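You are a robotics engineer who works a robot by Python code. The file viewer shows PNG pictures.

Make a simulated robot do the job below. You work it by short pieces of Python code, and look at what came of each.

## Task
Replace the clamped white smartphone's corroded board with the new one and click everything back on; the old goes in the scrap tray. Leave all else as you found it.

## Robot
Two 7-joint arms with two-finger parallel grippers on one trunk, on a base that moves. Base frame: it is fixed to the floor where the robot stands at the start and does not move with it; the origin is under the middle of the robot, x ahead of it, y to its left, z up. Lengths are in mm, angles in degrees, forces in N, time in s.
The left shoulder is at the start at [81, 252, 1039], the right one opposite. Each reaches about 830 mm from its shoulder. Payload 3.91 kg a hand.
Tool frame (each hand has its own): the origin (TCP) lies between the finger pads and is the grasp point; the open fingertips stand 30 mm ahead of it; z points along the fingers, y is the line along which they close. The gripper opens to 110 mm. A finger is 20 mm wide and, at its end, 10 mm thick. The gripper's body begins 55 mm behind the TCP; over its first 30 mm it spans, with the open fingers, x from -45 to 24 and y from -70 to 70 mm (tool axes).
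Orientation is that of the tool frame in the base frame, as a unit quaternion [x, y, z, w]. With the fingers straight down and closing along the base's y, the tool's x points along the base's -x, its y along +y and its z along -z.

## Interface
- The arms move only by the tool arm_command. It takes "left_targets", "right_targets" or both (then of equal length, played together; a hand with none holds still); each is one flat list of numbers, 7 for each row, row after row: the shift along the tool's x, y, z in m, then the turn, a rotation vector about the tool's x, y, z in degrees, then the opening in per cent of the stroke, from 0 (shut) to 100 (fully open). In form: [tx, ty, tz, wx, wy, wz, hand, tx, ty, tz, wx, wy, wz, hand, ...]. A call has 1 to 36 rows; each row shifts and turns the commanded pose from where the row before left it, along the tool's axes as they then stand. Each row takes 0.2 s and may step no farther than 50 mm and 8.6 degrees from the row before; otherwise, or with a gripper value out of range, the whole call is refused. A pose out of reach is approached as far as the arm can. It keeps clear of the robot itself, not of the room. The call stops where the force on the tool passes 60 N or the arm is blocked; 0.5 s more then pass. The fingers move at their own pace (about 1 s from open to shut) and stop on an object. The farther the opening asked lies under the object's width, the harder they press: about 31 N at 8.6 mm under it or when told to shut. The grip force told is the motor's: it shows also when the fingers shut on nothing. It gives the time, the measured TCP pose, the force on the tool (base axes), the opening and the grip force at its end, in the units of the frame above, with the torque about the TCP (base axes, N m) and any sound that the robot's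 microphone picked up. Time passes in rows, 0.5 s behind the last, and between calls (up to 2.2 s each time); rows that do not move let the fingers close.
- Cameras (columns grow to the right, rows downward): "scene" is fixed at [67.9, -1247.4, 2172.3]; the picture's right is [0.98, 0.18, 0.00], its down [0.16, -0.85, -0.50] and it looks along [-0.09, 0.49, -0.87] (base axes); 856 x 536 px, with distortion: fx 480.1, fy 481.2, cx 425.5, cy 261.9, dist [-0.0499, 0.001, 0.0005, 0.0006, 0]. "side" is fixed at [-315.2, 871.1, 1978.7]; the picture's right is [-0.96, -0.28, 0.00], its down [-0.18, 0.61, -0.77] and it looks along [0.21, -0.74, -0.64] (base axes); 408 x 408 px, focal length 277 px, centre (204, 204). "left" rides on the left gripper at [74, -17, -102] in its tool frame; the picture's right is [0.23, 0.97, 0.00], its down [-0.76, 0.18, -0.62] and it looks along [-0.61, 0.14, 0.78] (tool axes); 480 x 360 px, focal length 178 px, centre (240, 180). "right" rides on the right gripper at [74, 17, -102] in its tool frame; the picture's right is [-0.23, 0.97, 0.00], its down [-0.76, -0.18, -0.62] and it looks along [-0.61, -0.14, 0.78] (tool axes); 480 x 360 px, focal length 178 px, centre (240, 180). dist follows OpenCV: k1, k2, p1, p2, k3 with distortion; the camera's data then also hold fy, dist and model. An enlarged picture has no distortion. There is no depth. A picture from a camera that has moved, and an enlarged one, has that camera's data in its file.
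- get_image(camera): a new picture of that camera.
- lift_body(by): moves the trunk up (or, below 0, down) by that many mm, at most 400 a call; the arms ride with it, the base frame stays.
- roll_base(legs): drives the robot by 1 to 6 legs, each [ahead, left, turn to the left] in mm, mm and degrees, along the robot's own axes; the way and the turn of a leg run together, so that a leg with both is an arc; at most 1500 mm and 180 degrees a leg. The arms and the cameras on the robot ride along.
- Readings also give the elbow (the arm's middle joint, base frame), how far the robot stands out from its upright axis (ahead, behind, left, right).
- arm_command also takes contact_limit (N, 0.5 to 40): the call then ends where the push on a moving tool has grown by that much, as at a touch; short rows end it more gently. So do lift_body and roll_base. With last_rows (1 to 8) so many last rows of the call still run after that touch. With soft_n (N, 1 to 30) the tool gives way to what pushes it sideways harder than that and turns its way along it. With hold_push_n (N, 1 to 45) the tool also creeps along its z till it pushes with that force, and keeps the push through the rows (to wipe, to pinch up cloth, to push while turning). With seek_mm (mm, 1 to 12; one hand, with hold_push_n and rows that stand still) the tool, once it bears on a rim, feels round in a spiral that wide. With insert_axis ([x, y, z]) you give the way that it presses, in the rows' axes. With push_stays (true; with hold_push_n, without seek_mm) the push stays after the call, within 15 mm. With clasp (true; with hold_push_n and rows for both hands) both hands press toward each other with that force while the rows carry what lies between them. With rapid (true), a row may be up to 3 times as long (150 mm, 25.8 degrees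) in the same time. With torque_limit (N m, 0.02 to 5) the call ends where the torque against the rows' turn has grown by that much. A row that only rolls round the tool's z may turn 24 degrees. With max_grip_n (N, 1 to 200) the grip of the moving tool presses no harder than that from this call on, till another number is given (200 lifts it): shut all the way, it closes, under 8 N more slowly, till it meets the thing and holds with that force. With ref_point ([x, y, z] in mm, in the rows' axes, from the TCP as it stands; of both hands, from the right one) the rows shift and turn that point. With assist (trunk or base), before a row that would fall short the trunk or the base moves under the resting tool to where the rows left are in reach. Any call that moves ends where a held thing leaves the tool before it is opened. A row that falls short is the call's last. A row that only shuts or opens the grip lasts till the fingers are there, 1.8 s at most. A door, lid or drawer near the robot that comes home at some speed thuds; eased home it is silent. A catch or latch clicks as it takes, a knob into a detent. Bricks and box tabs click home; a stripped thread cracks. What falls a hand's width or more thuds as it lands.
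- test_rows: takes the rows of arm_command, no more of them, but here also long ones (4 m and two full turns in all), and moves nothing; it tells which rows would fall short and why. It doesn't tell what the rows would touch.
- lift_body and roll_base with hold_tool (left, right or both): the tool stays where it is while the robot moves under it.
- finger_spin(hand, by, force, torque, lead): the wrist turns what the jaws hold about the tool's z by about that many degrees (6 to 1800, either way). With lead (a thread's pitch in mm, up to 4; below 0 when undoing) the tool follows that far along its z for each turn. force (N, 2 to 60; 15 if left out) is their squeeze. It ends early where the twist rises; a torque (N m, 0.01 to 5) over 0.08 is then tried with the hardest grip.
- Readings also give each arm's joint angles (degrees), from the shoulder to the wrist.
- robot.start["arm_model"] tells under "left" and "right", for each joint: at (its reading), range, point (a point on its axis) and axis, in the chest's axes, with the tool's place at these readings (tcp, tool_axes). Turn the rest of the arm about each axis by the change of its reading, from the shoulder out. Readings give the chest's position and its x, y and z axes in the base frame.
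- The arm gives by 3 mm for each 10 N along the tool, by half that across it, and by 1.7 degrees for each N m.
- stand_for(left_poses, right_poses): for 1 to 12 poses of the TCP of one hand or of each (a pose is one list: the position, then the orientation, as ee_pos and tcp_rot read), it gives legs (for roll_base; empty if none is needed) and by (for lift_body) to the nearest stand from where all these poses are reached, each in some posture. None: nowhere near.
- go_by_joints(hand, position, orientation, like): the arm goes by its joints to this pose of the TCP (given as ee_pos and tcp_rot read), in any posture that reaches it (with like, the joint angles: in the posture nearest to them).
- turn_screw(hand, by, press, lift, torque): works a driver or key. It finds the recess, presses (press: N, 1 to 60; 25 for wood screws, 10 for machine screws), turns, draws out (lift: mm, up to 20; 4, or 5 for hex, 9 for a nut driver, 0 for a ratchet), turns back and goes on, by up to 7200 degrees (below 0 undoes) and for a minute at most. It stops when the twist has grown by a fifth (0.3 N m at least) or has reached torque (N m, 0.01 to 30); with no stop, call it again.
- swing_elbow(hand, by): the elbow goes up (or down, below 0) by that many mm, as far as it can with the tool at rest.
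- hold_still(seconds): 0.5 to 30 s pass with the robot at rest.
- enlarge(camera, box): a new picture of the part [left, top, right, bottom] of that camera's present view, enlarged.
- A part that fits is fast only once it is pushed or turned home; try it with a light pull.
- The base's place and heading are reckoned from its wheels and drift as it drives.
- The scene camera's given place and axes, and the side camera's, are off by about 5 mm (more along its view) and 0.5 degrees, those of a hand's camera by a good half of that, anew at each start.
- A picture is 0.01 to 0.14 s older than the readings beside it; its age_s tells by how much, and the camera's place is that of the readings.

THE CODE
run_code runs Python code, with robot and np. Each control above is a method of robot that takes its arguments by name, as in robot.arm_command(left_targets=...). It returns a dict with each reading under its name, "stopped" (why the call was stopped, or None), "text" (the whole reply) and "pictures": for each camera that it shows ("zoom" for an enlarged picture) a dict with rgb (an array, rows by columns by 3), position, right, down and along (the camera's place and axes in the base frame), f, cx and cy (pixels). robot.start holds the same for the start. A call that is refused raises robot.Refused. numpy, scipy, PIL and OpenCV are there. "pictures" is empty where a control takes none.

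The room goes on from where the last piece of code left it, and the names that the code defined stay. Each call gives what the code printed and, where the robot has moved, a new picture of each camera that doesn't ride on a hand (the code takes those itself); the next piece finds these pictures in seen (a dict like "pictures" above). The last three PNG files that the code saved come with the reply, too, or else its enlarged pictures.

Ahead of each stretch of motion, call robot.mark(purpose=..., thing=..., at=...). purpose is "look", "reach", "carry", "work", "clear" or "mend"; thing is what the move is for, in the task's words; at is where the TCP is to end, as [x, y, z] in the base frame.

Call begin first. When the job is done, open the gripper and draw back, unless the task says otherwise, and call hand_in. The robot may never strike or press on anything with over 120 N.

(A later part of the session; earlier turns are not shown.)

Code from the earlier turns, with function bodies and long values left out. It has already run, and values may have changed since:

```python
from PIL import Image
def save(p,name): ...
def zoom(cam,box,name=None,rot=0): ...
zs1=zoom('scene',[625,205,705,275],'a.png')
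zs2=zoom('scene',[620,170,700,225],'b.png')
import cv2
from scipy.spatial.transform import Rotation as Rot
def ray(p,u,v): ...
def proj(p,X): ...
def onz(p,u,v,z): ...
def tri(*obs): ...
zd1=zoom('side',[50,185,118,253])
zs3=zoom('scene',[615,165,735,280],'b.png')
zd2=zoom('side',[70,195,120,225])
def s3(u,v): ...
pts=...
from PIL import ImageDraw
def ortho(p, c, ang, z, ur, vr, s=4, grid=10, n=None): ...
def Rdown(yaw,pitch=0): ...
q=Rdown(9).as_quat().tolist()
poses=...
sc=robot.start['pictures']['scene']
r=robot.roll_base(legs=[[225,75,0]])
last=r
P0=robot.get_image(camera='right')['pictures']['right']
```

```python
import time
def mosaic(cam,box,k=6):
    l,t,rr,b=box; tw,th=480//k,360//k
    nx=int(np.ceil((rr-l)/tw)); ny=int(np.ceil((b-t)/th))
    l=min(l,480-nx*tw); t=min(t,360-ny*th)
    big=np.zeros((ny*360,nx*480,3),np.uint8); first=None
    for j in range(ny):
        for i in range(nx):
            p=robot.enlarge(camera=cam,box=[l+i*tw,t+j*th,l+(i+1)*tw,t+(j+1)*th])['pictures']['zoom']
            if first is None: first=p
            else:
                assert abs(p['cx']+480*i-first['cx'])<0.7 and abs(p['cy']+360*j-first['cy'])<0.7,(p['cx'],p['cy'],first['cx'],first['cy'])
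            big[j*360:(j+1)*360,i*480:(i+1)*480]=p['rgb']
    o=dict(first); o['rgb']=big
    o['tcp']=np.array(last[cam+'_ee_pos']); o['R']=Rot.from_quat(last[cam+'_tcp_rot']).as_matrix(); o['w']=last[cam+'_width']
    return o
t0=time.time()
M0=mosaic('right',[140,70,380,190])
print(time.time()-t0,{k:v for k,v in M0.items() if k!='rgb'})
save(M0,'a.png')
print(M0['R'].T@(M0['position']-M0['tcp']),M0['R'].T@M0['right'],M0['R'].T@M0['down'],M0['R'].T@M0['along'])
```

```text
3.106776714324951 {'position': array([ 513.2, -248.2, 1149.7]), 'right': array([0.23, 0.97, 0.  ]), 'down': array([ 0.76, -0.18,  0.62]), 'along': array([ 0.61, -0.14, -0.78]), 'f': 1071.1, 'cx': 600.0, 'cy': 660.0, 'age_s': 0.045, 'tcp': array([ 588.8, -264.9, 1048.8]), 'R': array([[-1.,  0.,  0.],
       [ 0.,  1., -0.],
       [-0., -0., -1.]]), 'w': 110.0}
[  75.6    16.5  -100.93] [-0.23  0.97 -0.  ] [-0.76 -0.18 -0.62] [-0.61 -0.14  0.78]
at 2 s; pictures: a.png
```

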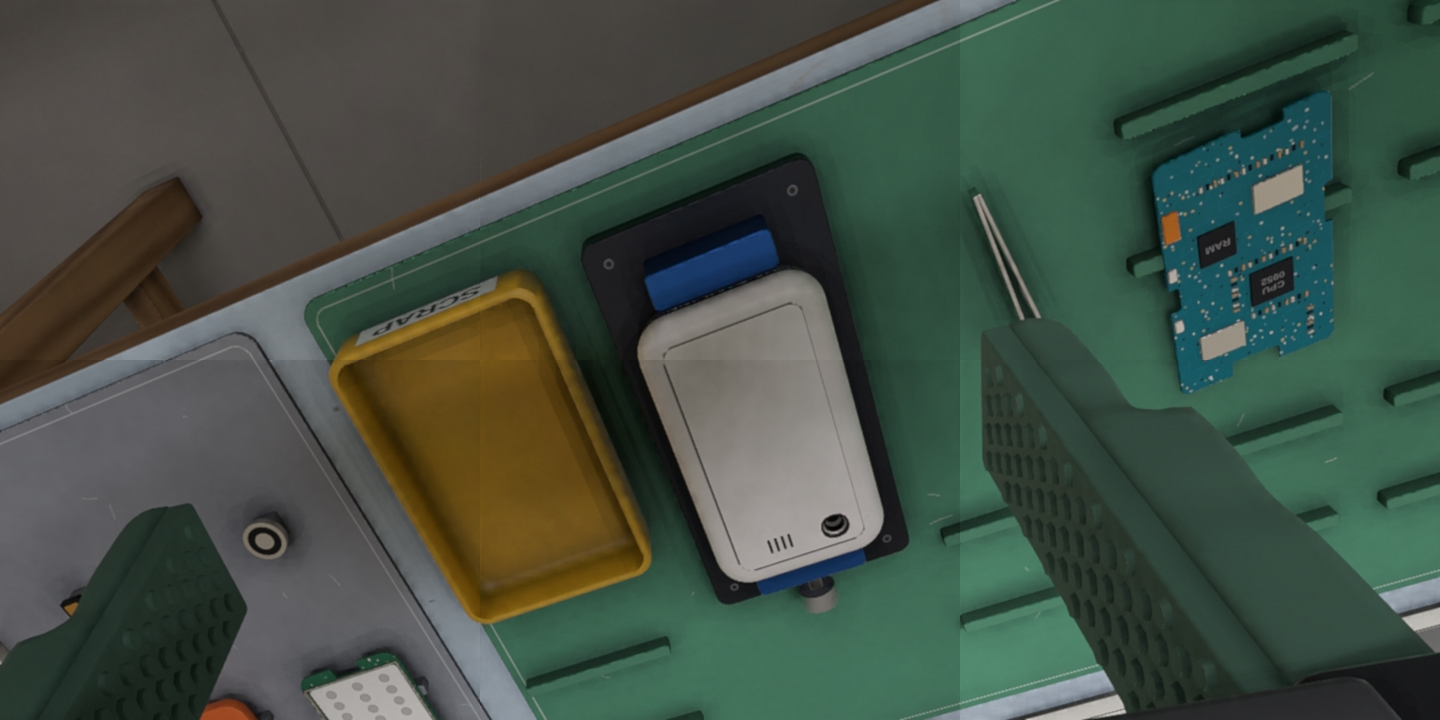

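```python
def toolcam(p,pos=(74,17,-102)):
    R=p['R']; o=dict(p); o['position']=np.array(pos,float)
    for k in('right','down','along'): o[k]=R.T@p[k]
    return o
tc=toolcam(M0)
np.set_printoptions(precision=4)
print(tc['right'],tc['down'],tc['along'])
np.set_printoptions(precision=2)
for X,uv in [((10,55,30),(983,335)),((-10,55,30),(983,467)),((10,-55,30),(190,504)),((-10,-55,30),(246,608))]:
    print(X,proj(tc,X),uv,onz(tc,*uv,30))
for nm,uv,z in [('NL',(792.5,190),805.4),('NR',(608.5,264),805.4),('FL',(886.5,538),805.4),('FR',(734,587),805.4),('lens',(835,524.5),831.7),('spk',(780,543),831.7)]:
    print(nm,onz(M0,*uv,z))
print(tri((M0,792.5,190),(zs1,238.5,182)),tri((M0,608.5,264),(zs1,265,295)),tri((M0,835,524.5),(zs1,508,186)))
def crop(p,box,s,name=None):
    im=Image.fromarray(p['rgb'].astype(np.uint8)).crop(box); im=im.resize((int(im.width*s),int(im.height*s)),Image.BICUBIC)
    if name: im.save(name)
    return im
crop(M0,(930,290,1130,520),5,'a.png');crop(M0,(90,470,290,700),5,'b.png')
```

```text
[-0.2265  0.974  -0.0036] [-0.7613 -0.1793 -0.623 ] [-0.6075 -0.1383  0.7822]
(10, 55, 30) [999.31 344.36] (983, 335) [11.74 52.98 30.  ]
(-10, 55, 30) [999.32 479.54] (983, 467) [-7.48 52.8  30.  ]
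(10, -55, 30) [204.81 514.88] (190, 504) [ 12.11 -56.23  30.  ]
(-10, -55, 30) [263.59 624.92] (246, 608) [ -6.42 -56.26  30.  ]
NL [ 615.71 -211.23  805.4 ]
NR [ 624.69 -270.76  805.4 ]
FL [ 748.01 -191.29  805.4 ]
FR [ 757.15 -250.67  805.4 ]
lens [ 720.5 -212.6  831.7]
spk [ 723.68 -232.02  831.7 ]
(array([ 622.77, -212.19,  805.51]), [6.9, 6.9]) (array([ 632.23, -271.74,  804.76]), [7.01, 7.01]) (array([ 733.35, -210.07,  824.  ]), [6.68, 6.68])
at 2 s; pictures: a.png, b.png
```

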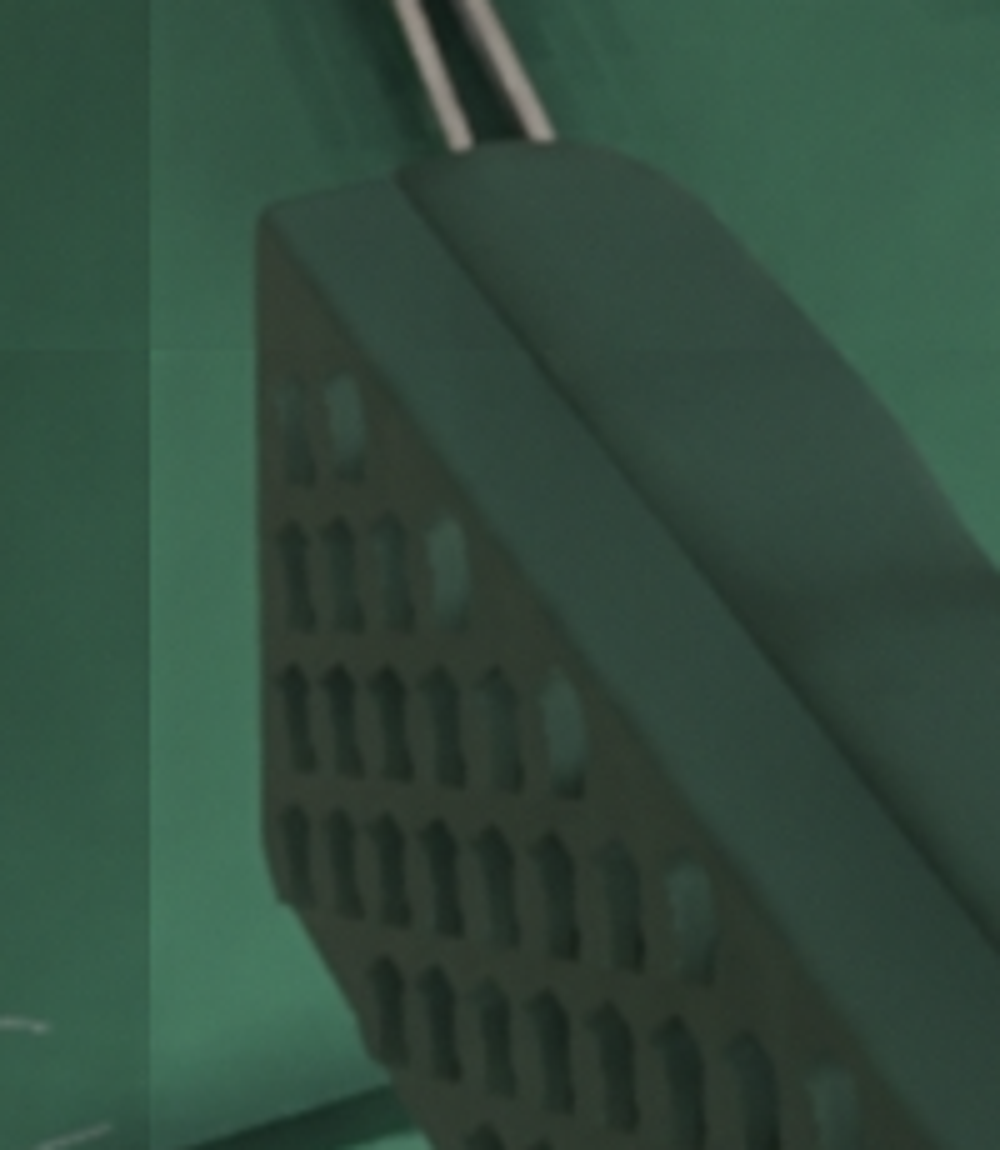

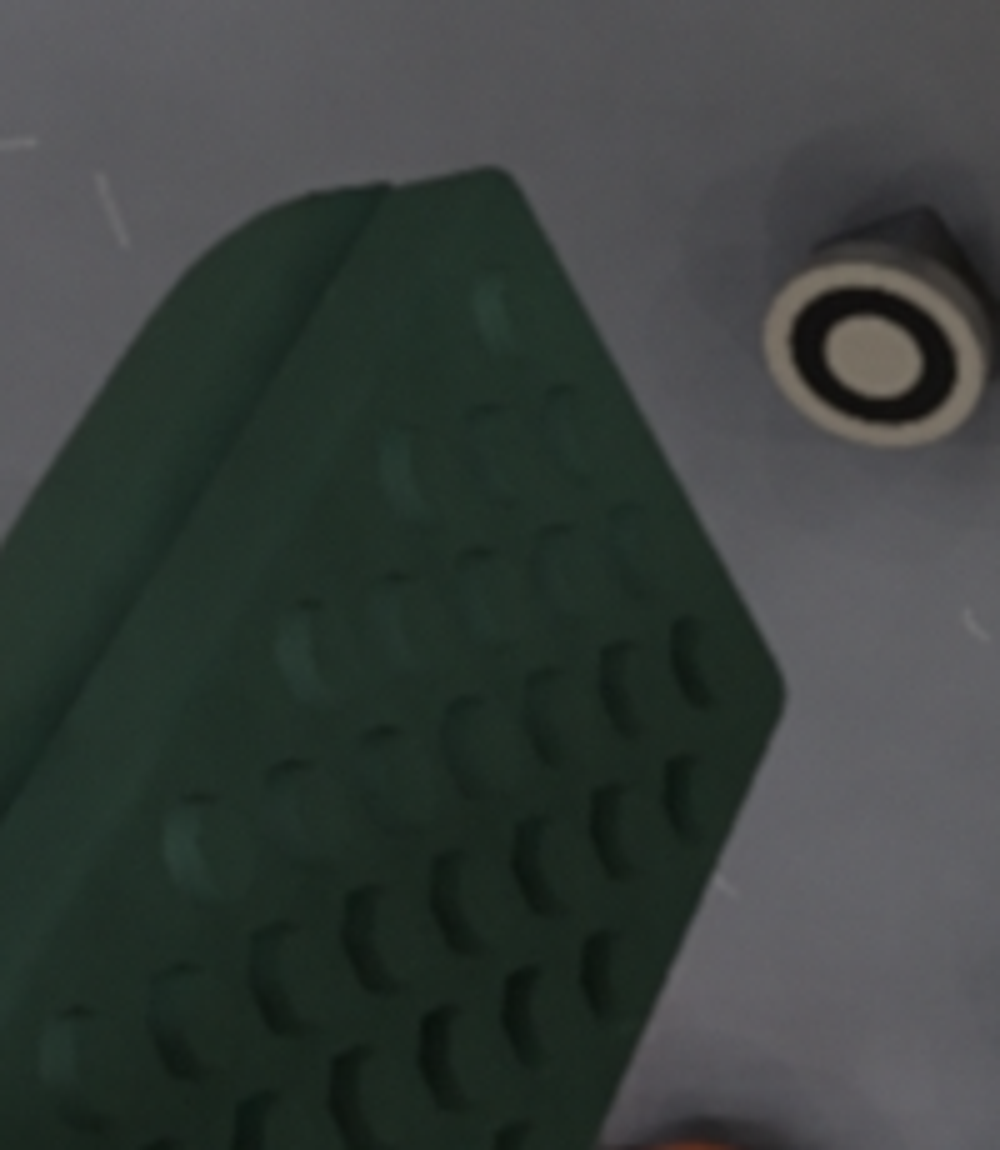

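```python
LOG=[]
def cur():
    return np.array(last['right_ee_pos'],float),Rot.from_quat(last['right_tcp_rot'])
CMD={'p':cur()[0],'R':Rdown(0),'w':110.0}
def path_rows(wps,Rend=None,wend=None,v=150,nmin=2,start=None,ease=True,wfrac=(0,1),rfrac=(0,1),blend=0):
    p0=CMD['p'] if start is None else start[0]; R0=CMD['R'] if start is None else start[1]
    P=[np.array(p0,float)]+[np.array(w,float) for w in wps]
    if blend and len(P)>2:
        Q=[P[0]]
        for i in range(1,len(P)-1):
            a,b,c=P[i-1],P[i],P[i+1]
            ra=min(blend,np.linalg.norm(b-a)*0.49); rc=min(blend,np.linalg.norm(c-b)*0.49)
            s=b+(a-b)/np.linalg.norm(a-b)*ra; e=b+(c-b)/np.linalg.norm(c-b)*rc
            for t in np.linspace(0,1,9): Q.append((1-t)**2*s+2*t*(1-t)*b+t*t*e)
        Q.append(P[-1]); P=Q
    P=np.array(P); d=np.r_[0,np.cumsum(np.linalg.norm(np.diff(P,axis=0),axis=1))]
    Rend=R0 if Rend is None else Rend; wend=CMD['w'] if wend is None else wend
    rv=(R0.inv()*Rend).as_rotvec(degrees=True)
    k=1.57 if ease else 1
    n=int(max(nmin,np.ceil(d[-1]*k/(v*0.2)),np.ceil(np.linalg.norm(rv)*k/7/(rfrac[1]-rfrac[0]))))
    rows=[];pp=P[0];Rp=R0
    for i in range(1,n+1):
        s=(1-np.cos(np.pi*i/n))/2 if ease else i/n
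        p=np.array([np.interp(s*d[-1],d,P[:,j]) for j in range(3)]) if d[-1]>0 else P[0]
        R=R0*Rot.from_rotvec(rv*np.clip((s-rfrac[0])/(rfrac[1]-rfrac[0]),0,1),degrees=True)
        w=CMD['w']+(wend-CMD['w'])*np.clip((s-wfrac[0])/(wfrac[1]-wfrac[0]),0,1)
        rows+=list(Rp.inv().apply(p-pp)/1000)+list((Rp.inv()*R).as_rotvec(degrees=True))+[float(np.clip(w/1.1,0,100))]
        pp=p;Rp=R
    return [float(x) for x in rows],P[-1],Rend,wend
def report(r,full=False):
    global last
    last=r
    p,R=cur(); e=(R*Rdown(0).inv()).as_euler('ZYX',degrees=True)
    extra=[l for l in r['text'].split('\n') if not any(l.startswith(k) for k in('left_','right_','t:','trunk','robot x','stands','chest'))]
    print('t',r['t'],'p',p,'cmd',CMD['p'],'ypr',e,'F',r['right_wrist_force'],'T',r['right_ft_torque'],'w',r['right_width'],'g',r['right_grip_force'],'stop',r['stopped'],extra)
    LOG.append((CMD['p'].copy(),p,r))
    if full: print(r['text'])
def go(wps,Rend=None,wend=None,still=0,kw={},**k):
    rows,p,R,w=path_rows(wps,Rend,wend,**k)
    rows+=[0,0,0,0,0,0,rows[-1]]*still
    r=robot.arm_command(right_targets=rows,**kw)
    CMD.update(p=p,R=R,w=w); report(r); return r
robot.mark(purpose='reach',thing='back cover of the white smartphone',at=[686,-230,856])
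r=go([[650,-240,965]],Rdown(9),90)
print(r['text'])
M1=mosaic('right',[140,70,380,190]); save(M1,'a.png')
print(M1['R'].T@(M1['position']-M1['tcp']))
```

```text
t 3.7 p [ 650.4 -239.5  964. ] cmd [ 650. -240.  965.] ypr [ 8.95  0.13 -0.22] F [-0.2, 0.5, -0.2] T [0.02, 0.02, 0.01] w 90.8 g 0.1 stop None ["right joints allow a turn about the tool's z of: [150.0, -210.0]"]
t: 3.7
left_ee_pos: [645.5, 483.1, 1015.2]
left_tcp_rot: [0.0, 1.0, 0.0, 0.001]
left_wrist_force: [-0.1, 0.4, -1.0]
left_ft_torque: [0.0, 0.01, -0.02]
left_width: 110.1
left_grip_force: 0.1
left_joint angles: [19.2, 115.6, 28.1, 111.8, 117.4, -91.3, 31.6]
left_elbow: [368.5, 621.1, 1185.8]
right_ee_pos: [650.4, -239.5, 964.0]
right_tcp_rot: [-0.078, 0.997, -0.002, -0.001]
right_wrist_force: [-0.2, 0.5, -0.2]
right_ft_torque: [0.02, 0.02, 0.01]
right_width: 90.8
right_grip_force: 0.1
right_joint angles: [9.4, 128.5, 30.0, 120.6, 120.7, -73.4, 35.3]
right_elbow: [417.3, -429.2, 1228.4]
right joints allow a turn about the tool's z of: [150.0, -210.0]
trunk travel left (down, up): [-300.0, 214.0]
robot x, y, heading: [223.9, 72.5, -0.0]
stands out: [479.0, 316.0, 625.0, 584.0]
chest position: [287.3, 74.0, 1049.4]
chest axes: [[0.8328, 0.0, -0.5535], [0.0, 1.0, 0.0001], [0.5535, -0.0001, 0.8328]]
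[  74.05   16.9  -102.2 ]
at 4 s; pictures: scene, side, a.png
```

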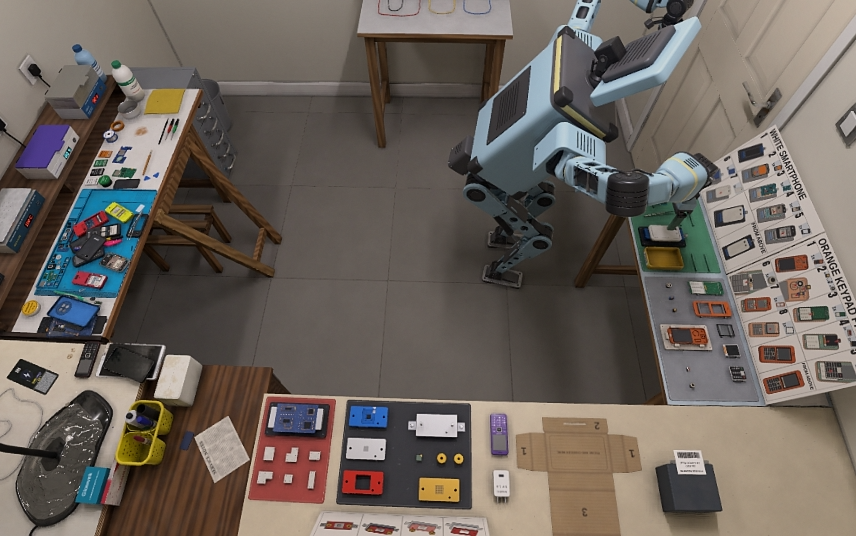

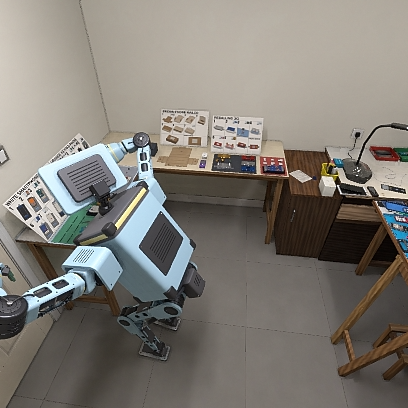

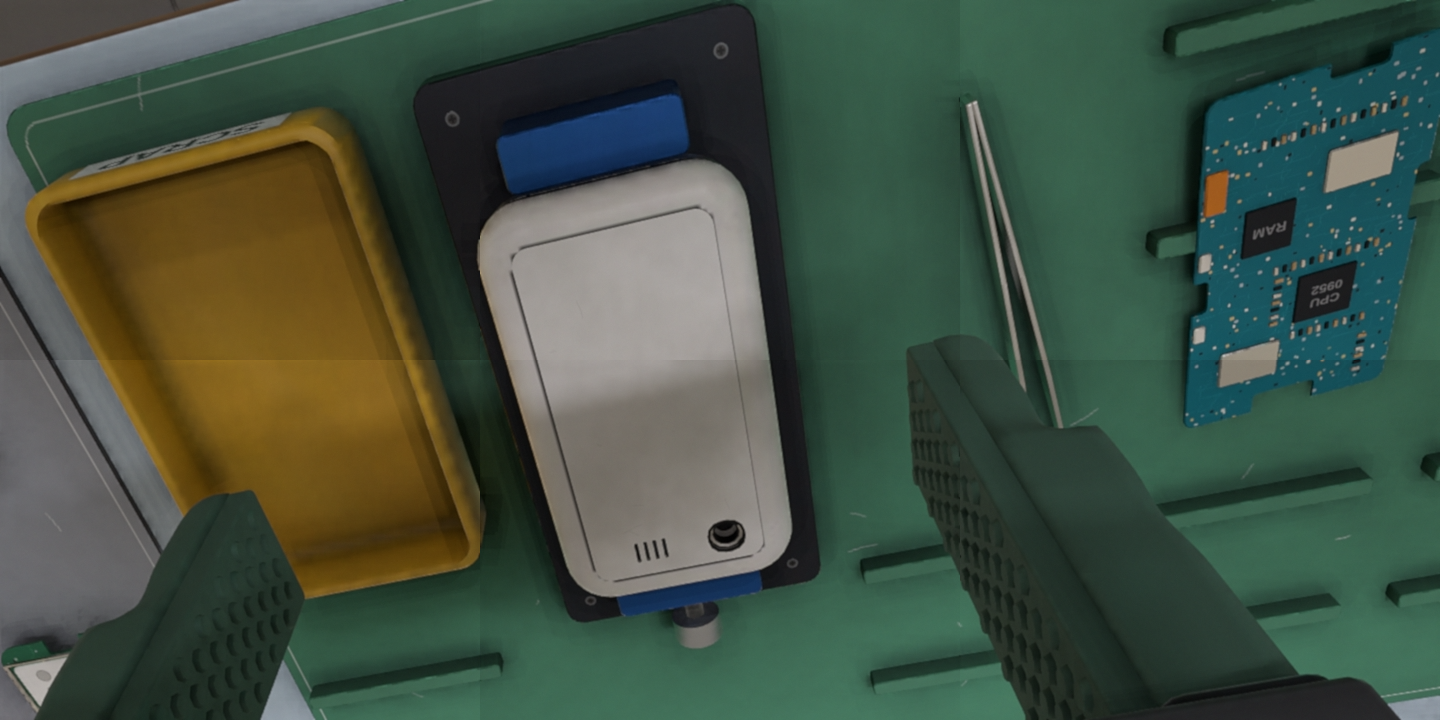

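```python
def ring(p,u,v,r=11):
    g=p['rgb'].astype(float).mean(2)
    for it in range(4):
        ys,xs=np.mgrid[int(v-r-1):int(v+r+2),int(u-r-1):int(u+r+2)]
        m=(xs-u)**2+(ys-v)**2<r*r
        G=g[ys,xs]; bg=np.percentile(G[m],25); w=np.clip(G-bg-0.25*(G[m].max()-bg),0,None)*m
        w=np.minimum(w,0.35*w.max())
        u=(w*xs).sum()/w.sum(); v=(w*ys).sum()/w.sum()
    return round(u+0.5,2),round(v+0.5,2)
OB={}
OB['M0']={'NL':ring(M0,792,190,8),'NR':ring(M0,608,264,8),'FL':ring(M0,886,538,7),'FR':ring(M0,734,587,6),'spk':(780.5,543.5),'lens':(835.3,525)}
OB['M1']={'NL':ring(M1,720,50),'NR':ring(M1,452,118),'FL':ring(M1,792,563,8),'FR':ring(M1,590,601,7),'spk':(652,549.5),'lens':(727,535.5)}
print(OB)
for k in OB['M0']: print(k,*tri((M0,*OB['M0'][k]),(M1,*OB['M1'][k])))
print('cpu',tri((M0,1272,280),(M1,1326,292)),'ram',tri((M0,1217,245),(M1,1270,228)))
```

```text
{'M0': {'NL': (np.float64(792.51), np.float64(190.29)), 'NR': (np.float64(608.74), np.float64(264.04)), 'FL': (np.float64(887.04), np.float64(538.64)), 'FR': (np.float64(734.48), np.float64(587.09)), 'spk': (780.5, 543.5), 'lens': (835.3, 525)}, 'M1': {'NL': (np.float64(720.96), np.float64(50.46)), 'NR': (np.float64(452.4), np.float64(118.84)), 'FL': (np.float64(792.63), np.float64(563.34)), 'FR': (np.float64(590.7), np.float64(600.58)), 'spk': (652, 549.5), 'lens': (727, 535.5)}}
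NL [ 618.48 -210.67  796.59] [0.38, 0.38]
NR [ 626.74 -271.53  800.27] [0.61, 0.61]
FL [ 814.92 -175.46  708.18] [0.51, 0.51]
FR [ 751.02 -250.46  815.28] [0.65, 0.65]
spk [ 724.39 -232.1   832.02] [0.62, 0.62]
lens [ 733.65 -210.86  812.89] [0.73, 0.73]
cpu (array([684.01, -58.05, 794.06]), [0.64, 0.64]) ram (array([665.45, -79.77, 798.95]), [0.33, 0.33])
at 4 s; pictures: none, as the robot has not moved
```

```python
r=go([[686,-230.5,885]],Rdown(9),76,v=120)
M2=mosaic('right',[140,10,380,190]); save(M2,'a.png')
print(M2['R'].T@(M2['position']-M2['tcp']))
```

```text
t 5.4 p [ 685.8 -230.6  884.2] cmd [ 686.  -230.5  885. ] ypr [ 8.83 -0.21 -0.25] F [-0.3, 0.9, 0.5] T [0.01, 0.01, 0.02] w 76.7 g 0.0 stop None ["right joints allow a turn about the tool's z of: [140.0, -210.0]"]
[  74.97   16.73 -104.05]
at 5 s; pictures: scene, side, a.png
```

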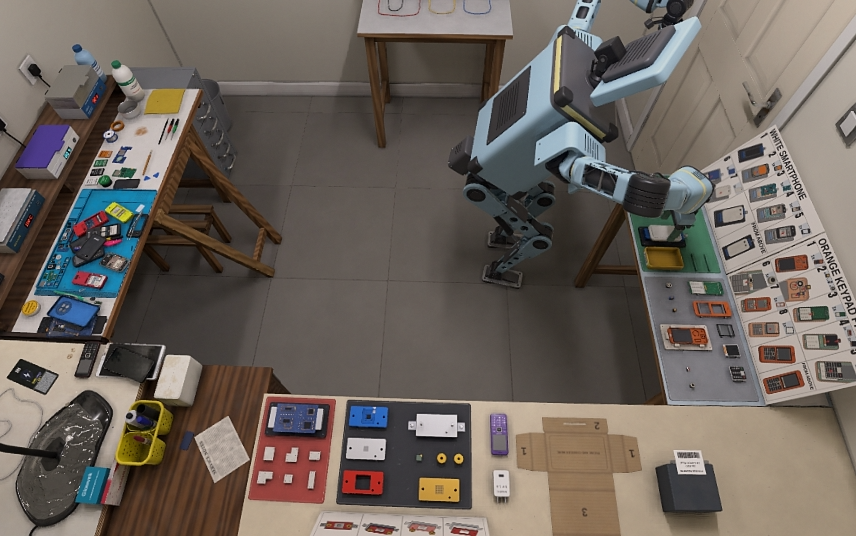

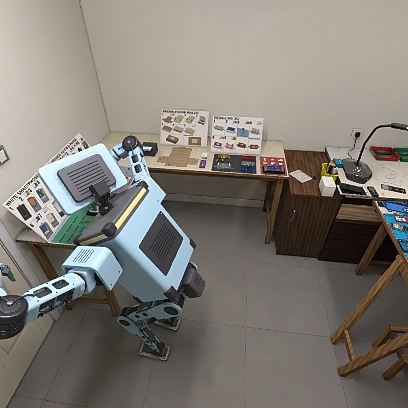

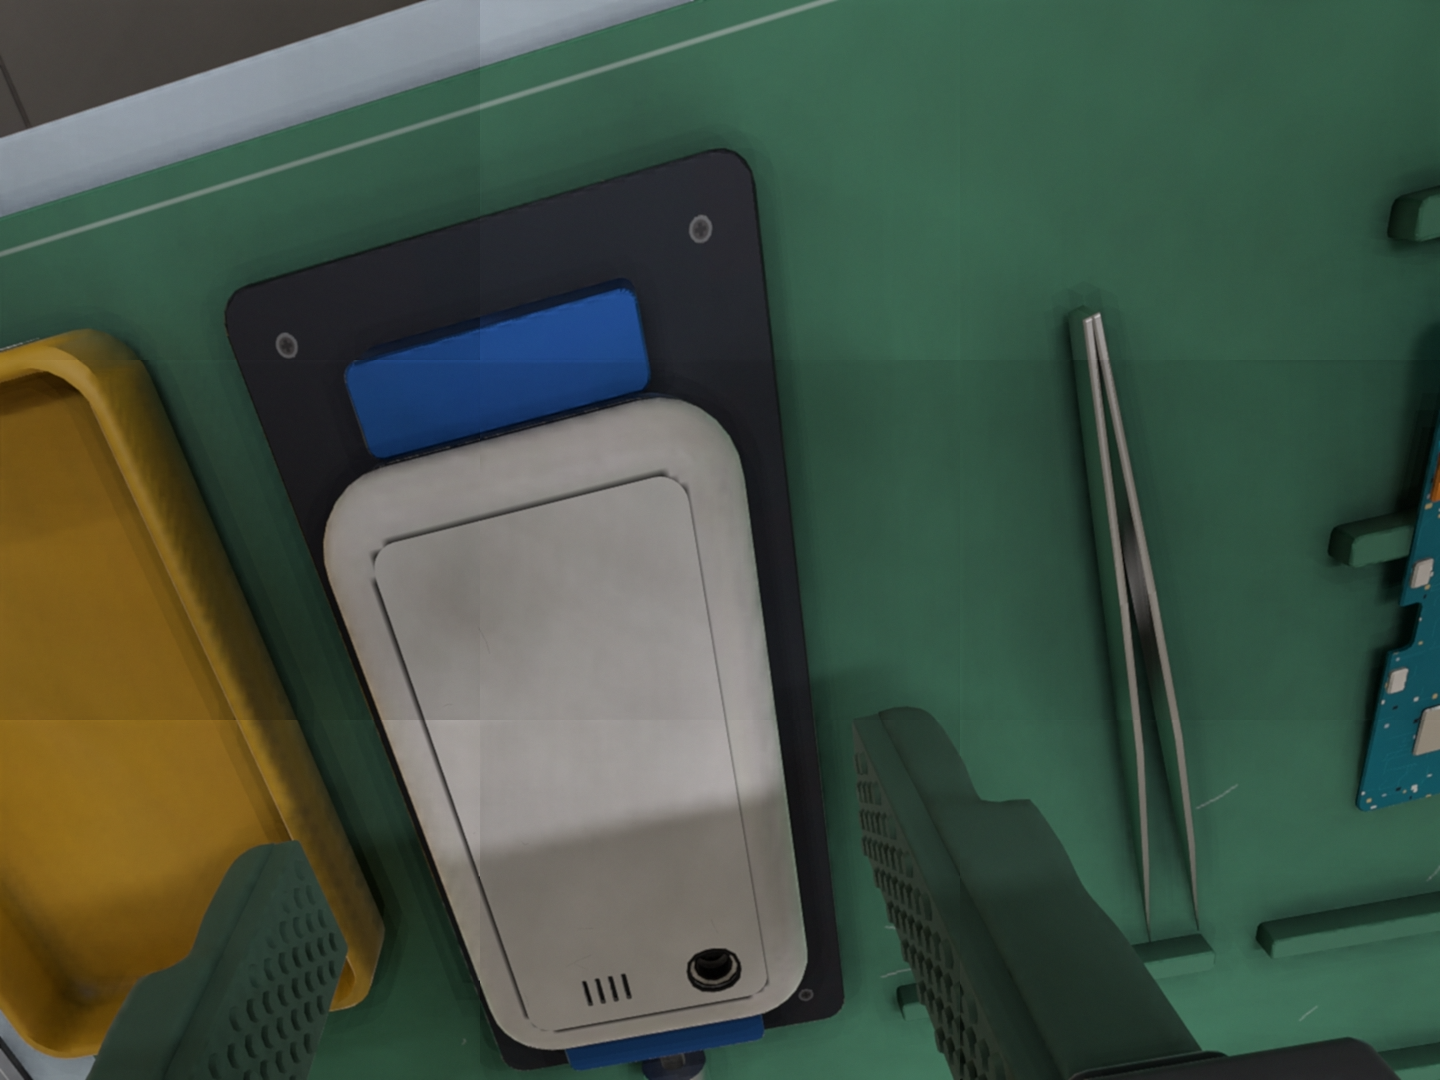

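```python
OB['M2']={'NL':ring(M2,700,229,17),'NR':ring(M2,286,345,16),'FL':ring(M2,806,994,9),'spk':(607.5,989.5),'lens':(714.3,969.5)}
print(OB['M2'])
zs4=zoom('scene',[630,195,710,255],'a.png')
def sheet(items,s,name,cols=4,half=30):
    ims=[]
    for p,u,v in items:
        u0,v0=int(round(u))-half,int(round(v))-half
        im=crop(p,(u0,v0,u0+2*half,v0+2*half),s); d=ImageDraw.Draw(im)
        x,y=(u-u0)*s,(v-v0)*s
        d.line([(x-6,y),(x+6,y)],fill=(255,0,0));d.line([(x,y-6),(x,y+6)],fill=(255,0,0)); d.text((2,2),'%.1f,%.1f'%(u,v),fill=(255,255,0))
        ims.append(im)
    W=ims[0].width; rows=(len(ims)+cols-1)//cols
    S=Image.new('RGB',(W*cols,W*rows))
    for i,im in enumerate(ims): S.paste(im,((i%cols)*W,(i//cols)*W))
    S.save(name)
sheet([(M0,981.5,331),(M0,983,466),(M0,190.5,502.5),(M0,247.5,608),(M1,906.5,348.5),(M1,914,480),(M1,252.5,489.5),(M1,304.5,597),(M2,852.5,719),(M2,864,848),(M2,299,840),(M2,348,949)],6,'b.png')
sheet([(M0,*OB['M0']['spk']),(M0,*OB['M0']['lens']),(M1,*OB['M1']['spk']),(M1,*OB['M1']['lens']),(M2,*OB['M2']['spk']),(M2,*OB['M2']['lens']),(zs1,518.5,223.5),(zs1,508,186),(zs1,239,182),(zs1,265.5,295.5),(zs1,573,302.5),(zd2,567/3,546/3)],5,'c.png',half=36)
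```

```text
{'NL': (np.float64(700.69), np.float64(228.93)), 'NR': (np.float64(286.84), np.float64(345.38)), 'FL': (np.float64(806.23), np.float64(994.96)), 'spk': (607.5, 989.5), 'lens': (714.3, 969.5)}
at 5 s; pictures: a.png, b.png, c.png
```

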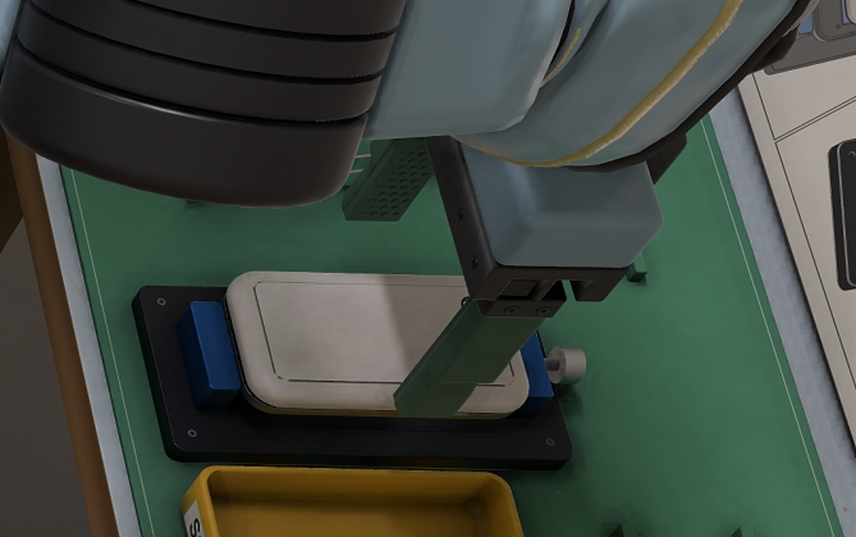

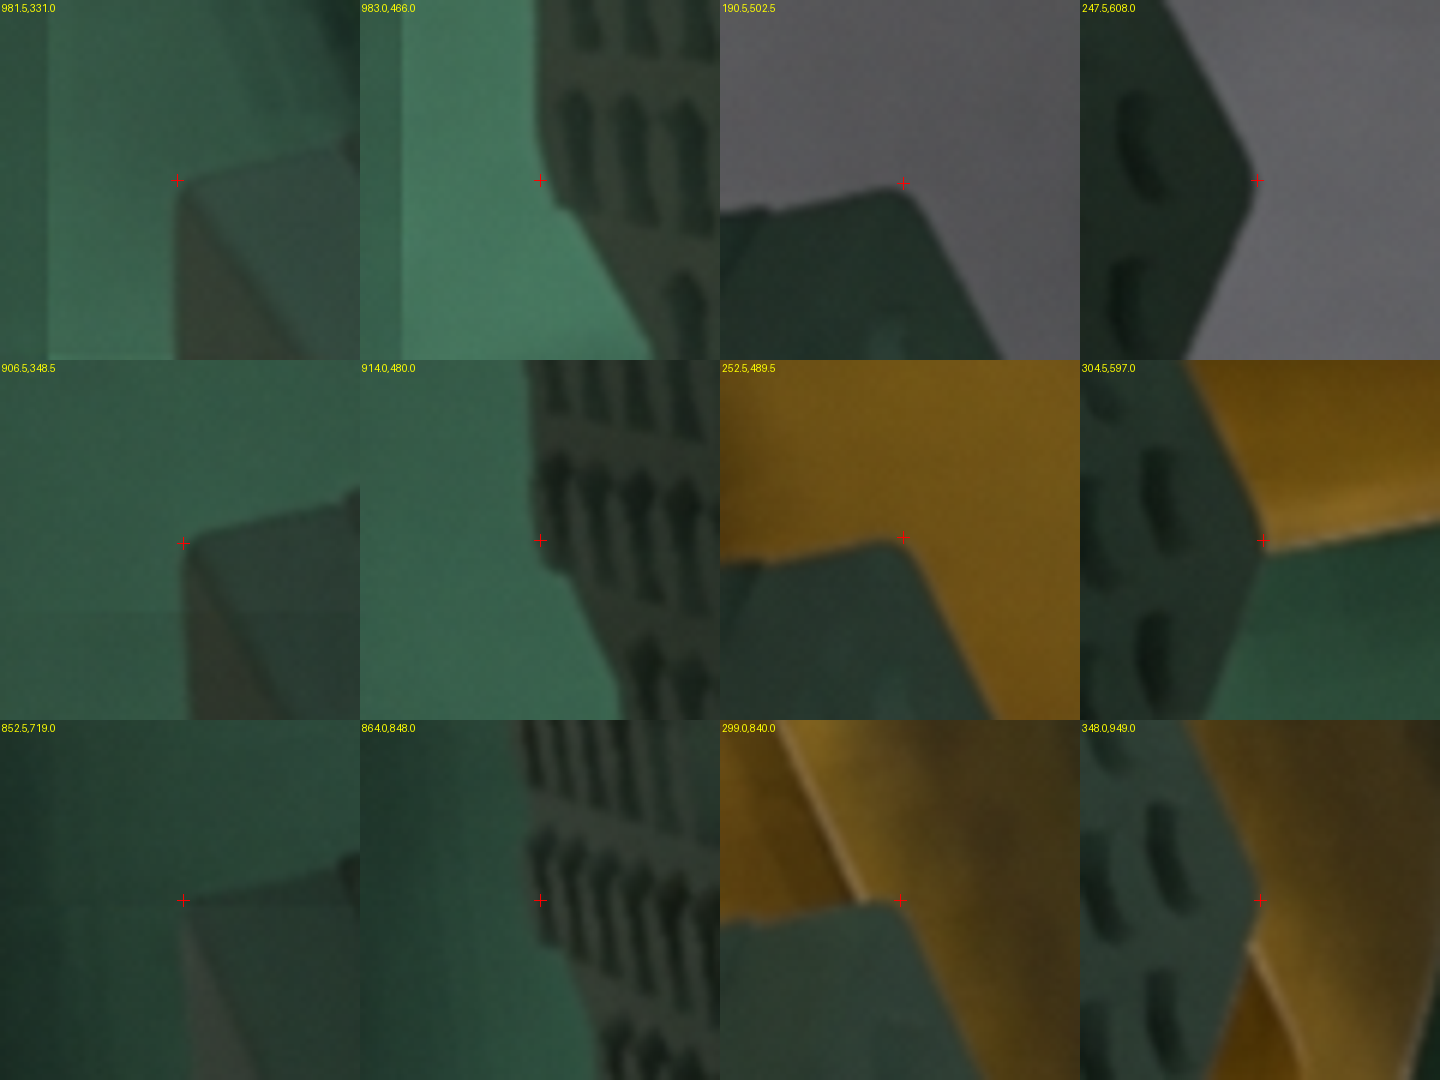

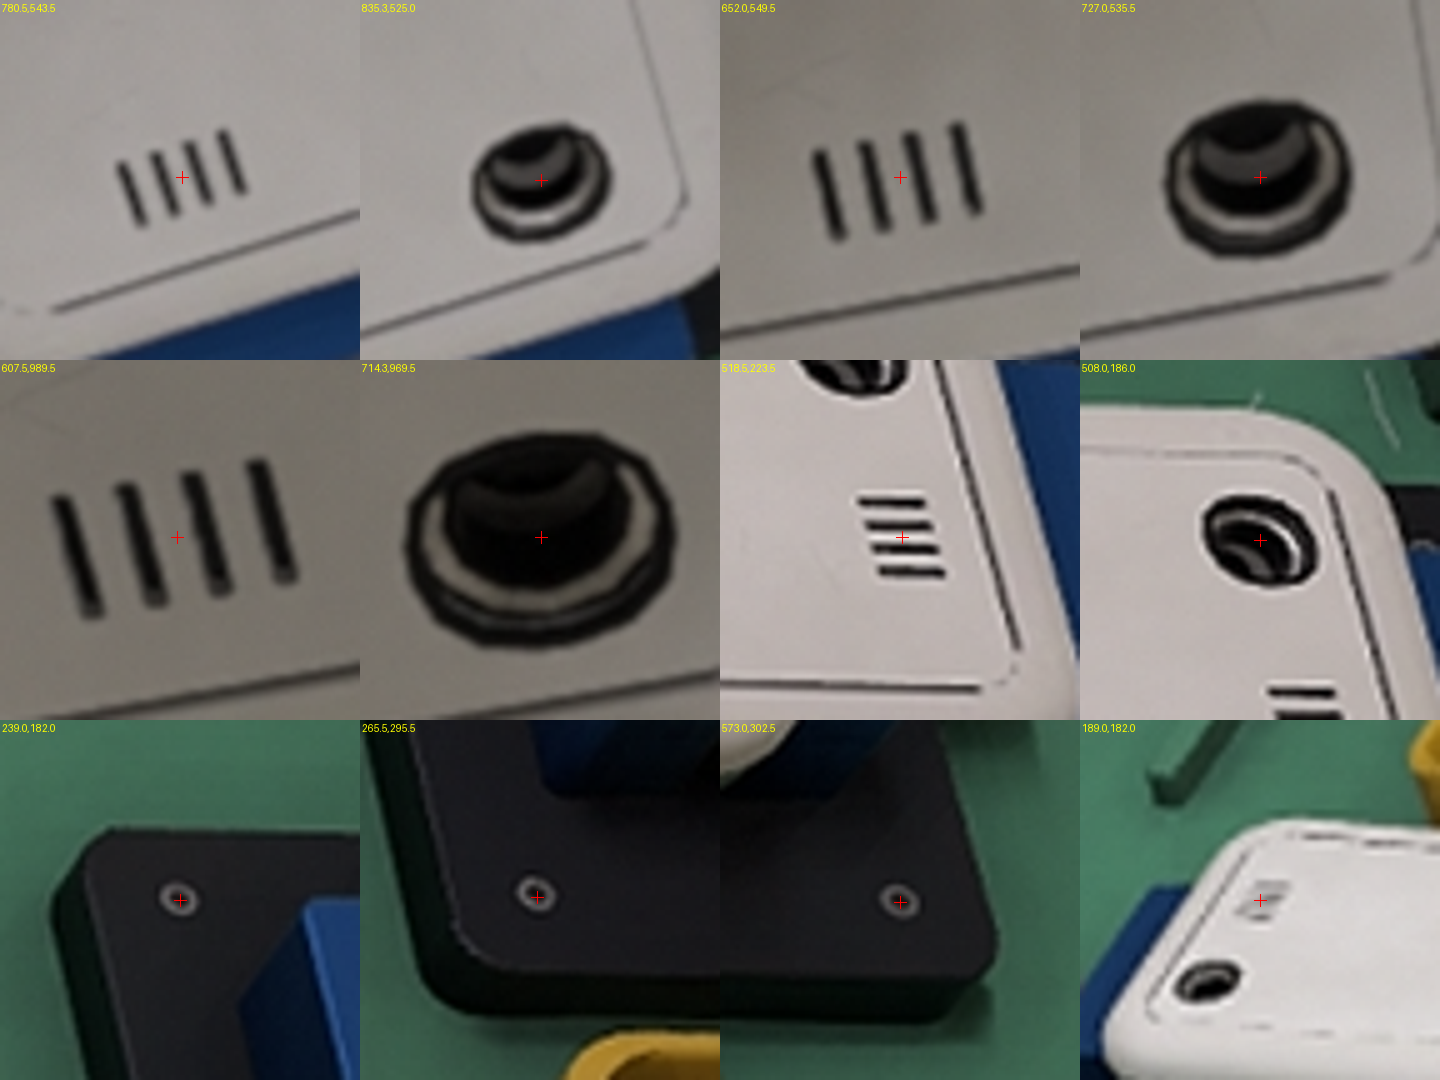

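```python
from scipy.optimize import least_squares
VW={'M0':M0,'M1':M1,'M2':M2}
OB['M0'].update(lens=(835.3,525.3),cpu=(1272,280),ram=(1217,245))
OB['M1'].update(spk=(651.6,550.3),lens=(726.6,535.7),cpu=(1326,292),ram=(1270,228))
OB['M2'].update(spk=(607.0,989.8),lens=(714.3,970))
FO={'M0':[(1,1,981,331.5),(-1,1,982,466),(1,-1,190.5,502.5),(-1,-1,248,609)],
    'M1':[(1,1,906.5,348.8),(-1,1,913.5,480),(1,-1,252.5,488.8),(-1,-1,305.5,597.5)],
    'M2':[(1,1,852.5,719.2),(1,-1,299,839.5),(-1,-1,349.2,949.5)]}
FX={'scene':[(zs1,{'NL':(238.7,181.8),'NR':(265.2,295),'FR':(572.8,302.3),'spk':(518.3,223.4),'lens':(508,186.2)}),(zs2,{'cpu':(395.5,272.5),'ram':(353.5,304.5)})],
    'side':[(zd2,{'NL':(920.5/3,747.5/3),'NR':(1008.5/3,596.5/3),'FL':(422.5/3,705.5/3),'lens':(534.5/3,595.5/3),'cpu':(367.5/3,1099.5/3),'ram':(475.5/3,1049.5/3)})]}
FREE={'spk':[40,-6,26],'lens':[40,14,26],'cpu':[20,165,-3],'ram':[0,150,0]}
def axes(p): return np.stack([p['right'],p['down'],p['along']],1)
RC0=Rot.from_matrix([v['R'].T@axes(v) for v in VW.values()]).mean().as_matrix()
def mk(p,pos,A):
    o=dict(p);o['position']=np.array(pos);o['right'],o['down'],o['along']=A[:,0],A[:,1],A[:,2];return o
def rv(x): return Rot.from_rotvec(x,degrees=True).as_matrix()
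def Rz(a): return rv([0,0,a])
def BA(verbose=True):
    names=list(VW); fr=list(FREE)
    def unpack(x):
        d={'hp':np.array([74,17,-102.])+x[0:3],'hR':rv(x[3:6])@RC0,'C':x[6:9],'yaw':x[9],'a':x[10],'b':x[11],'hx':x[12],'dw':x[13]}
        i=14; d['fx']={}
        for k in FX: d['fx'][k]=x[i:i+6]; i+=6
        d['v']={}
        for k in names: d['v'][k]=x[i:i+6]; i+=6
        d['P']={'NL':np.array([-d['a'],d['b'],0]),'NR':np.array([-d['a'],-d['b'],0]),'FL':np.array([d['a'],d['b'],0]),'FR':np.array([d['a'],-d['b'],0])}
        for k in fr: d['P'][k]=x[i:i+3]; i+=3
        return d
    def res(x,show=False):
        d=unpack(x); out=[x[0:3]/2.5,x[3:6]/0.3,[(d['hx']-9.8)/0.4,d['dw']/0.5]]
        W={k:d['C']+Rz(d['yaw'])@v for k,v in d['P'].items()}
        for k in names:
            p=VW[k]; e=d['v'][k]; R=rv(e[3:])@p['R']; t=p['tcp']+e[:3]
            c=mk(p,t+R@d['hp'],R@d['hR'])
            out+=[e[:3]/0.5,e[3:]/0.15,(t+R@np.array([74,17,-102.])-p['position'])/1.0]
            for n,uv in OB[k].items():
                q=proj(c,W[n])-uv; out.append(q/(0.4 if n in('NL','NR','FL','FR') else 0.8))
                if show: print(k,n,q)
            ct=mk(p,d['hp'],d['hR'])
            for sx,sy,u,v in FO.get(k,[]):
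                q=proj(ct,[sx*d['hx'],sy*(p['w']+d['dw'])/2,30])-(u,v); out.append(q/1.2)
                if show: print(k,'f',sx,sy,q)
        for k,L in FX.items():
            e=d['fx'][k]; out+=[e[:3]/10,e[3:]/0.6]
            for p,ob in L:
                c=mk(p,p['position']+e[:3],rv(e[3:])@axes(p))
                for n,uv in ob.items():
                    q=proj(c,W[n])-uv; out.append(q/(0.6 if k=='scene' else 0.3))
                    if show: print(k,n,q)
        return np.concatenate([np.ravel(o) for o in out])
    x0=np.r_[np.zeros(6),686,-230,800,9,67,30,10,0,np.zeros(6*len(FX)+6*len(names)),np.ravel([FREE[k] for k in fr])]
    s=least_squares(res,x0); d=unpack(s.x)
    sd=np.sqrt(np.diag(np.linalg.inv(s.jac.T@s.jac)))
    if verbose: res(s.x,True)
    print('cost',2*s.cost,len(s.fun)-len(s.x)); print('he',d['hp'],s.x[3:6],'sd',sd[:6]); print('C',d['C'],d['yaw'],sd[6:10],'a,b',d['a'],d['b'],'hx',d['hx'],d['dw'])
    print('views',d['v']); print('fx',d['fx']); print({k:d['P'][k] for k in fr})
    return d
B=BA()
```

```text
M0 NL [-0.18 -0.05]
M0 NR [0.03 0.05]
M0 FL [ 0.02 -0.08]
M0 FR [-0.01 -0.08]
M0 spk [ 0.07 -0.01]
M0 lens [0.15 0.3 ]
M0 cpu [0.27 0.84]
M0 ram [ 0.01 -0.55]
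M0 f 1 1 [0.84 0.98]
M0 f -1 1 [ 1.06 -0.9 ]
M0 f 1 -1 [-0.58 -0.64]
M0 f -1 -1 [0.04 0.76]
M1 NL [ 0.1  -0.13]
M1 NR [-0.06  0.05]
M1 FL [0.02 0.06]
M1 FR [-0.01 -0.05]
M1 spk [-0.03  0.11]
M1 lens [0.19 0.33]
M1 cpu [ 0.12 -0.36]
M1 ram [-0.53  0.43]
M1 f 1 1 [-0.51 -0.09]
M1 f -1 1 [-0.33 -1.14]
M1 f 1 -1 [-0.22 -0.28]
M1 f -1 -1 [0.86 0.78]
M2 NL [-0.04 -0.05]
M2 NR [0.07 0.02]
M2 FL [-0.06 -0.03]
M2 spk [0.02 0.04]
M2 lens [0.1  0.15]
M2 f 1 1 [-1.29  1.22]
M2 f 1 -1 [-0.21 -0.93]
M2 f -1 -1 [0.6  0.23]
scene NL [0.53 0.1 ]
scene NR [ 0.03 -0.21]
scene FR [0.03 0.18]
scene spk [-0.13  0.05]
scene lens [-0.11  0.19]
scene cpu [0.07 0.14]
scene ram [-0.34 -0.4 ]
side NL [-0.14  0.09]
side NR [ 0.05 -0.12]
side FL [-0.17 -0.08]
side lens [0.25 0.08]
side cpu [0.13 0.06]
side ram [-0.12 -0.04]
cost 31.12851138244847 81
he [  72.46   19.46 -103.69] [ 0.14 -0.07 -0.13] sd [0.45 0.41 0.6  0.13 0.15 0.08]
C [ 689.98 -229.12  807.21] 8.76300626224527 [0.66 0.39 1.   0.11] a,b 67.20074846188689 30.108676746134876 hx 9.765914005215556 0.4832126497588137
views {'M0': array([-0.39, -0.18, -0.18,  0.03, -0.02,  0.04]), 'M1': array([ 0.25, -0.1 ,  0.18, -0.07, -0.09, -0.05]), 'M2': array([-0.36,  0.06,  0.27,  0.03,  0.05,  0.01])}
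fx {'scene': array([ 7.31, -0.33, -1.39,  0.2 ,  0.56,  0.18]), 'side': array([-1.14,  1.1 , -5.15,  0.01,  0.03, -0.42])}
{'spk': array([37.08, -6.51, 26.18]), 'lens': array([37.09, 13.14, 26.1 ]), 'cpu': array([ 17.81, 166.89,  -2.16]), 'ram': array([ -2.34, 149.65,   0.52])}
at 5 s; pictures: none, as the robot has not moved
```

```python
def toC(X): return (np.asarray(X,float)-B['C'])@Rz(B['yaw'])
def fromC(X): return B['C']+np.asarray(X,float)@Rz(B['yaw']).T
def camC(p,name=None):
    # calibrated hand camera, in the clamp's frame
    e=B['v'][name] if name in B['v'] else np.zeros(6)
    R=rv(e[3:])@p['R']; t=p['tcp']+e[:3]
    o=mk(p,toC(t+R@B['hp']),Rz(B['yaw']).T@R@B['hR']); o['tC']=toC(t); o['RC']=Rz(B['yaw']).T@R
    return o
def fixC(p,k='scene'):
    e=B['fx'][k]; return mk(p,toC(p['position']+e[:3]),Rz(B['yaw']).T@rv(e[3:])@axes(p))
def plane(p,O,A,Bv,ar,br,s=8,grid=5,gain=1.0,gamma=1.0):
    # picture right = A, up = Bv
    aa=np.arange(ar[0],ar[1],1/s)+0.5/s; bb=np.arange(br[1],br[0],-1/s)-0.5/s
    X=np.array(O,float)+aa[None,:,None]*np.array(A,float)+bb[:,None,None]*np.array(Bv,float)
    uv=(proj(p,X)-0.5).astype(np.float32)
    im=cv2.remap(np.asarray(p['rgb']).astype(np.uint8),uv[...,0],uv[...,1],cv2.INTER_CUBIC)
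    im=np.clip(255*(im/255.*gain)**gamma,0,255).astype(np.uint8)
    im=Image.fromarray(im)
    if grid:
        d=ImageDraw.Draw(im,'RGBA')
        for g in np.arange(np.ceil(br[0]/grid)*grid,br[1],grid):
            y=(br[1]-g)*s; d.line([(0,y),(im.width,y)],fill=(255,255,0,45 if g else 130)); d.text((2,y),'%g'%g,fill=(255,60,60,255))
        for g in np.arange(np.ceil(ar[0]/grid)*grid,ar[1],grid):
            x=(g-ar[0])*s; d.line([(x,0),(x,im.height)],fill=(255,255,0,45 if g else 130)); d.text((x+2,2),'%g'%g,fill=(255,60,60,255))
    return im
def top(p,z,ur=(-65,65),vr=(-45,45),**k): return plane(p,(0,0,z),(1,0,0),(0,1,0),ur,vr,**k)
def sidev(p,v,ur=(-70,70),zr=(-2,36),**k): return plane(p,(0,v,0),(1,0,0),(0,0,1),ur,zr,**k)
def stack(ims,name,h=False):
    if h:
        S=Image.new('RGB',(sum(i.width for i in ims),max(i.height for i in ims)));x=0
        for i in ims: S.paste(i,(x,0));x+=i.width
    else:
        S=Image.new('RGB',(max(i.width for i in ims),sum(i.height for i in ims)));y=0
        for i in ims: S.paste(i,(0,y));y+=i.height
    S.save(name)
top(camC(M2,'M2'),26.1,s=10).save('a.png')
stack([sidev(fixC(zs1),-29,s=10,gamma=0.6),sidev(fixC(zd2,'side'),29,s=10,gamma=0.6)],'b.png')
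top(camC(M2,'M2'),21,s=10).save('c.png')
print(camC(M2,'M2')['position'],camC(M2,'M2')['tC'])
```

```text
[-77.49  19.03 180.66] [-4.71 -0.7  77.26]
at 5 s; pictures: a.png, b.png, c.png
```

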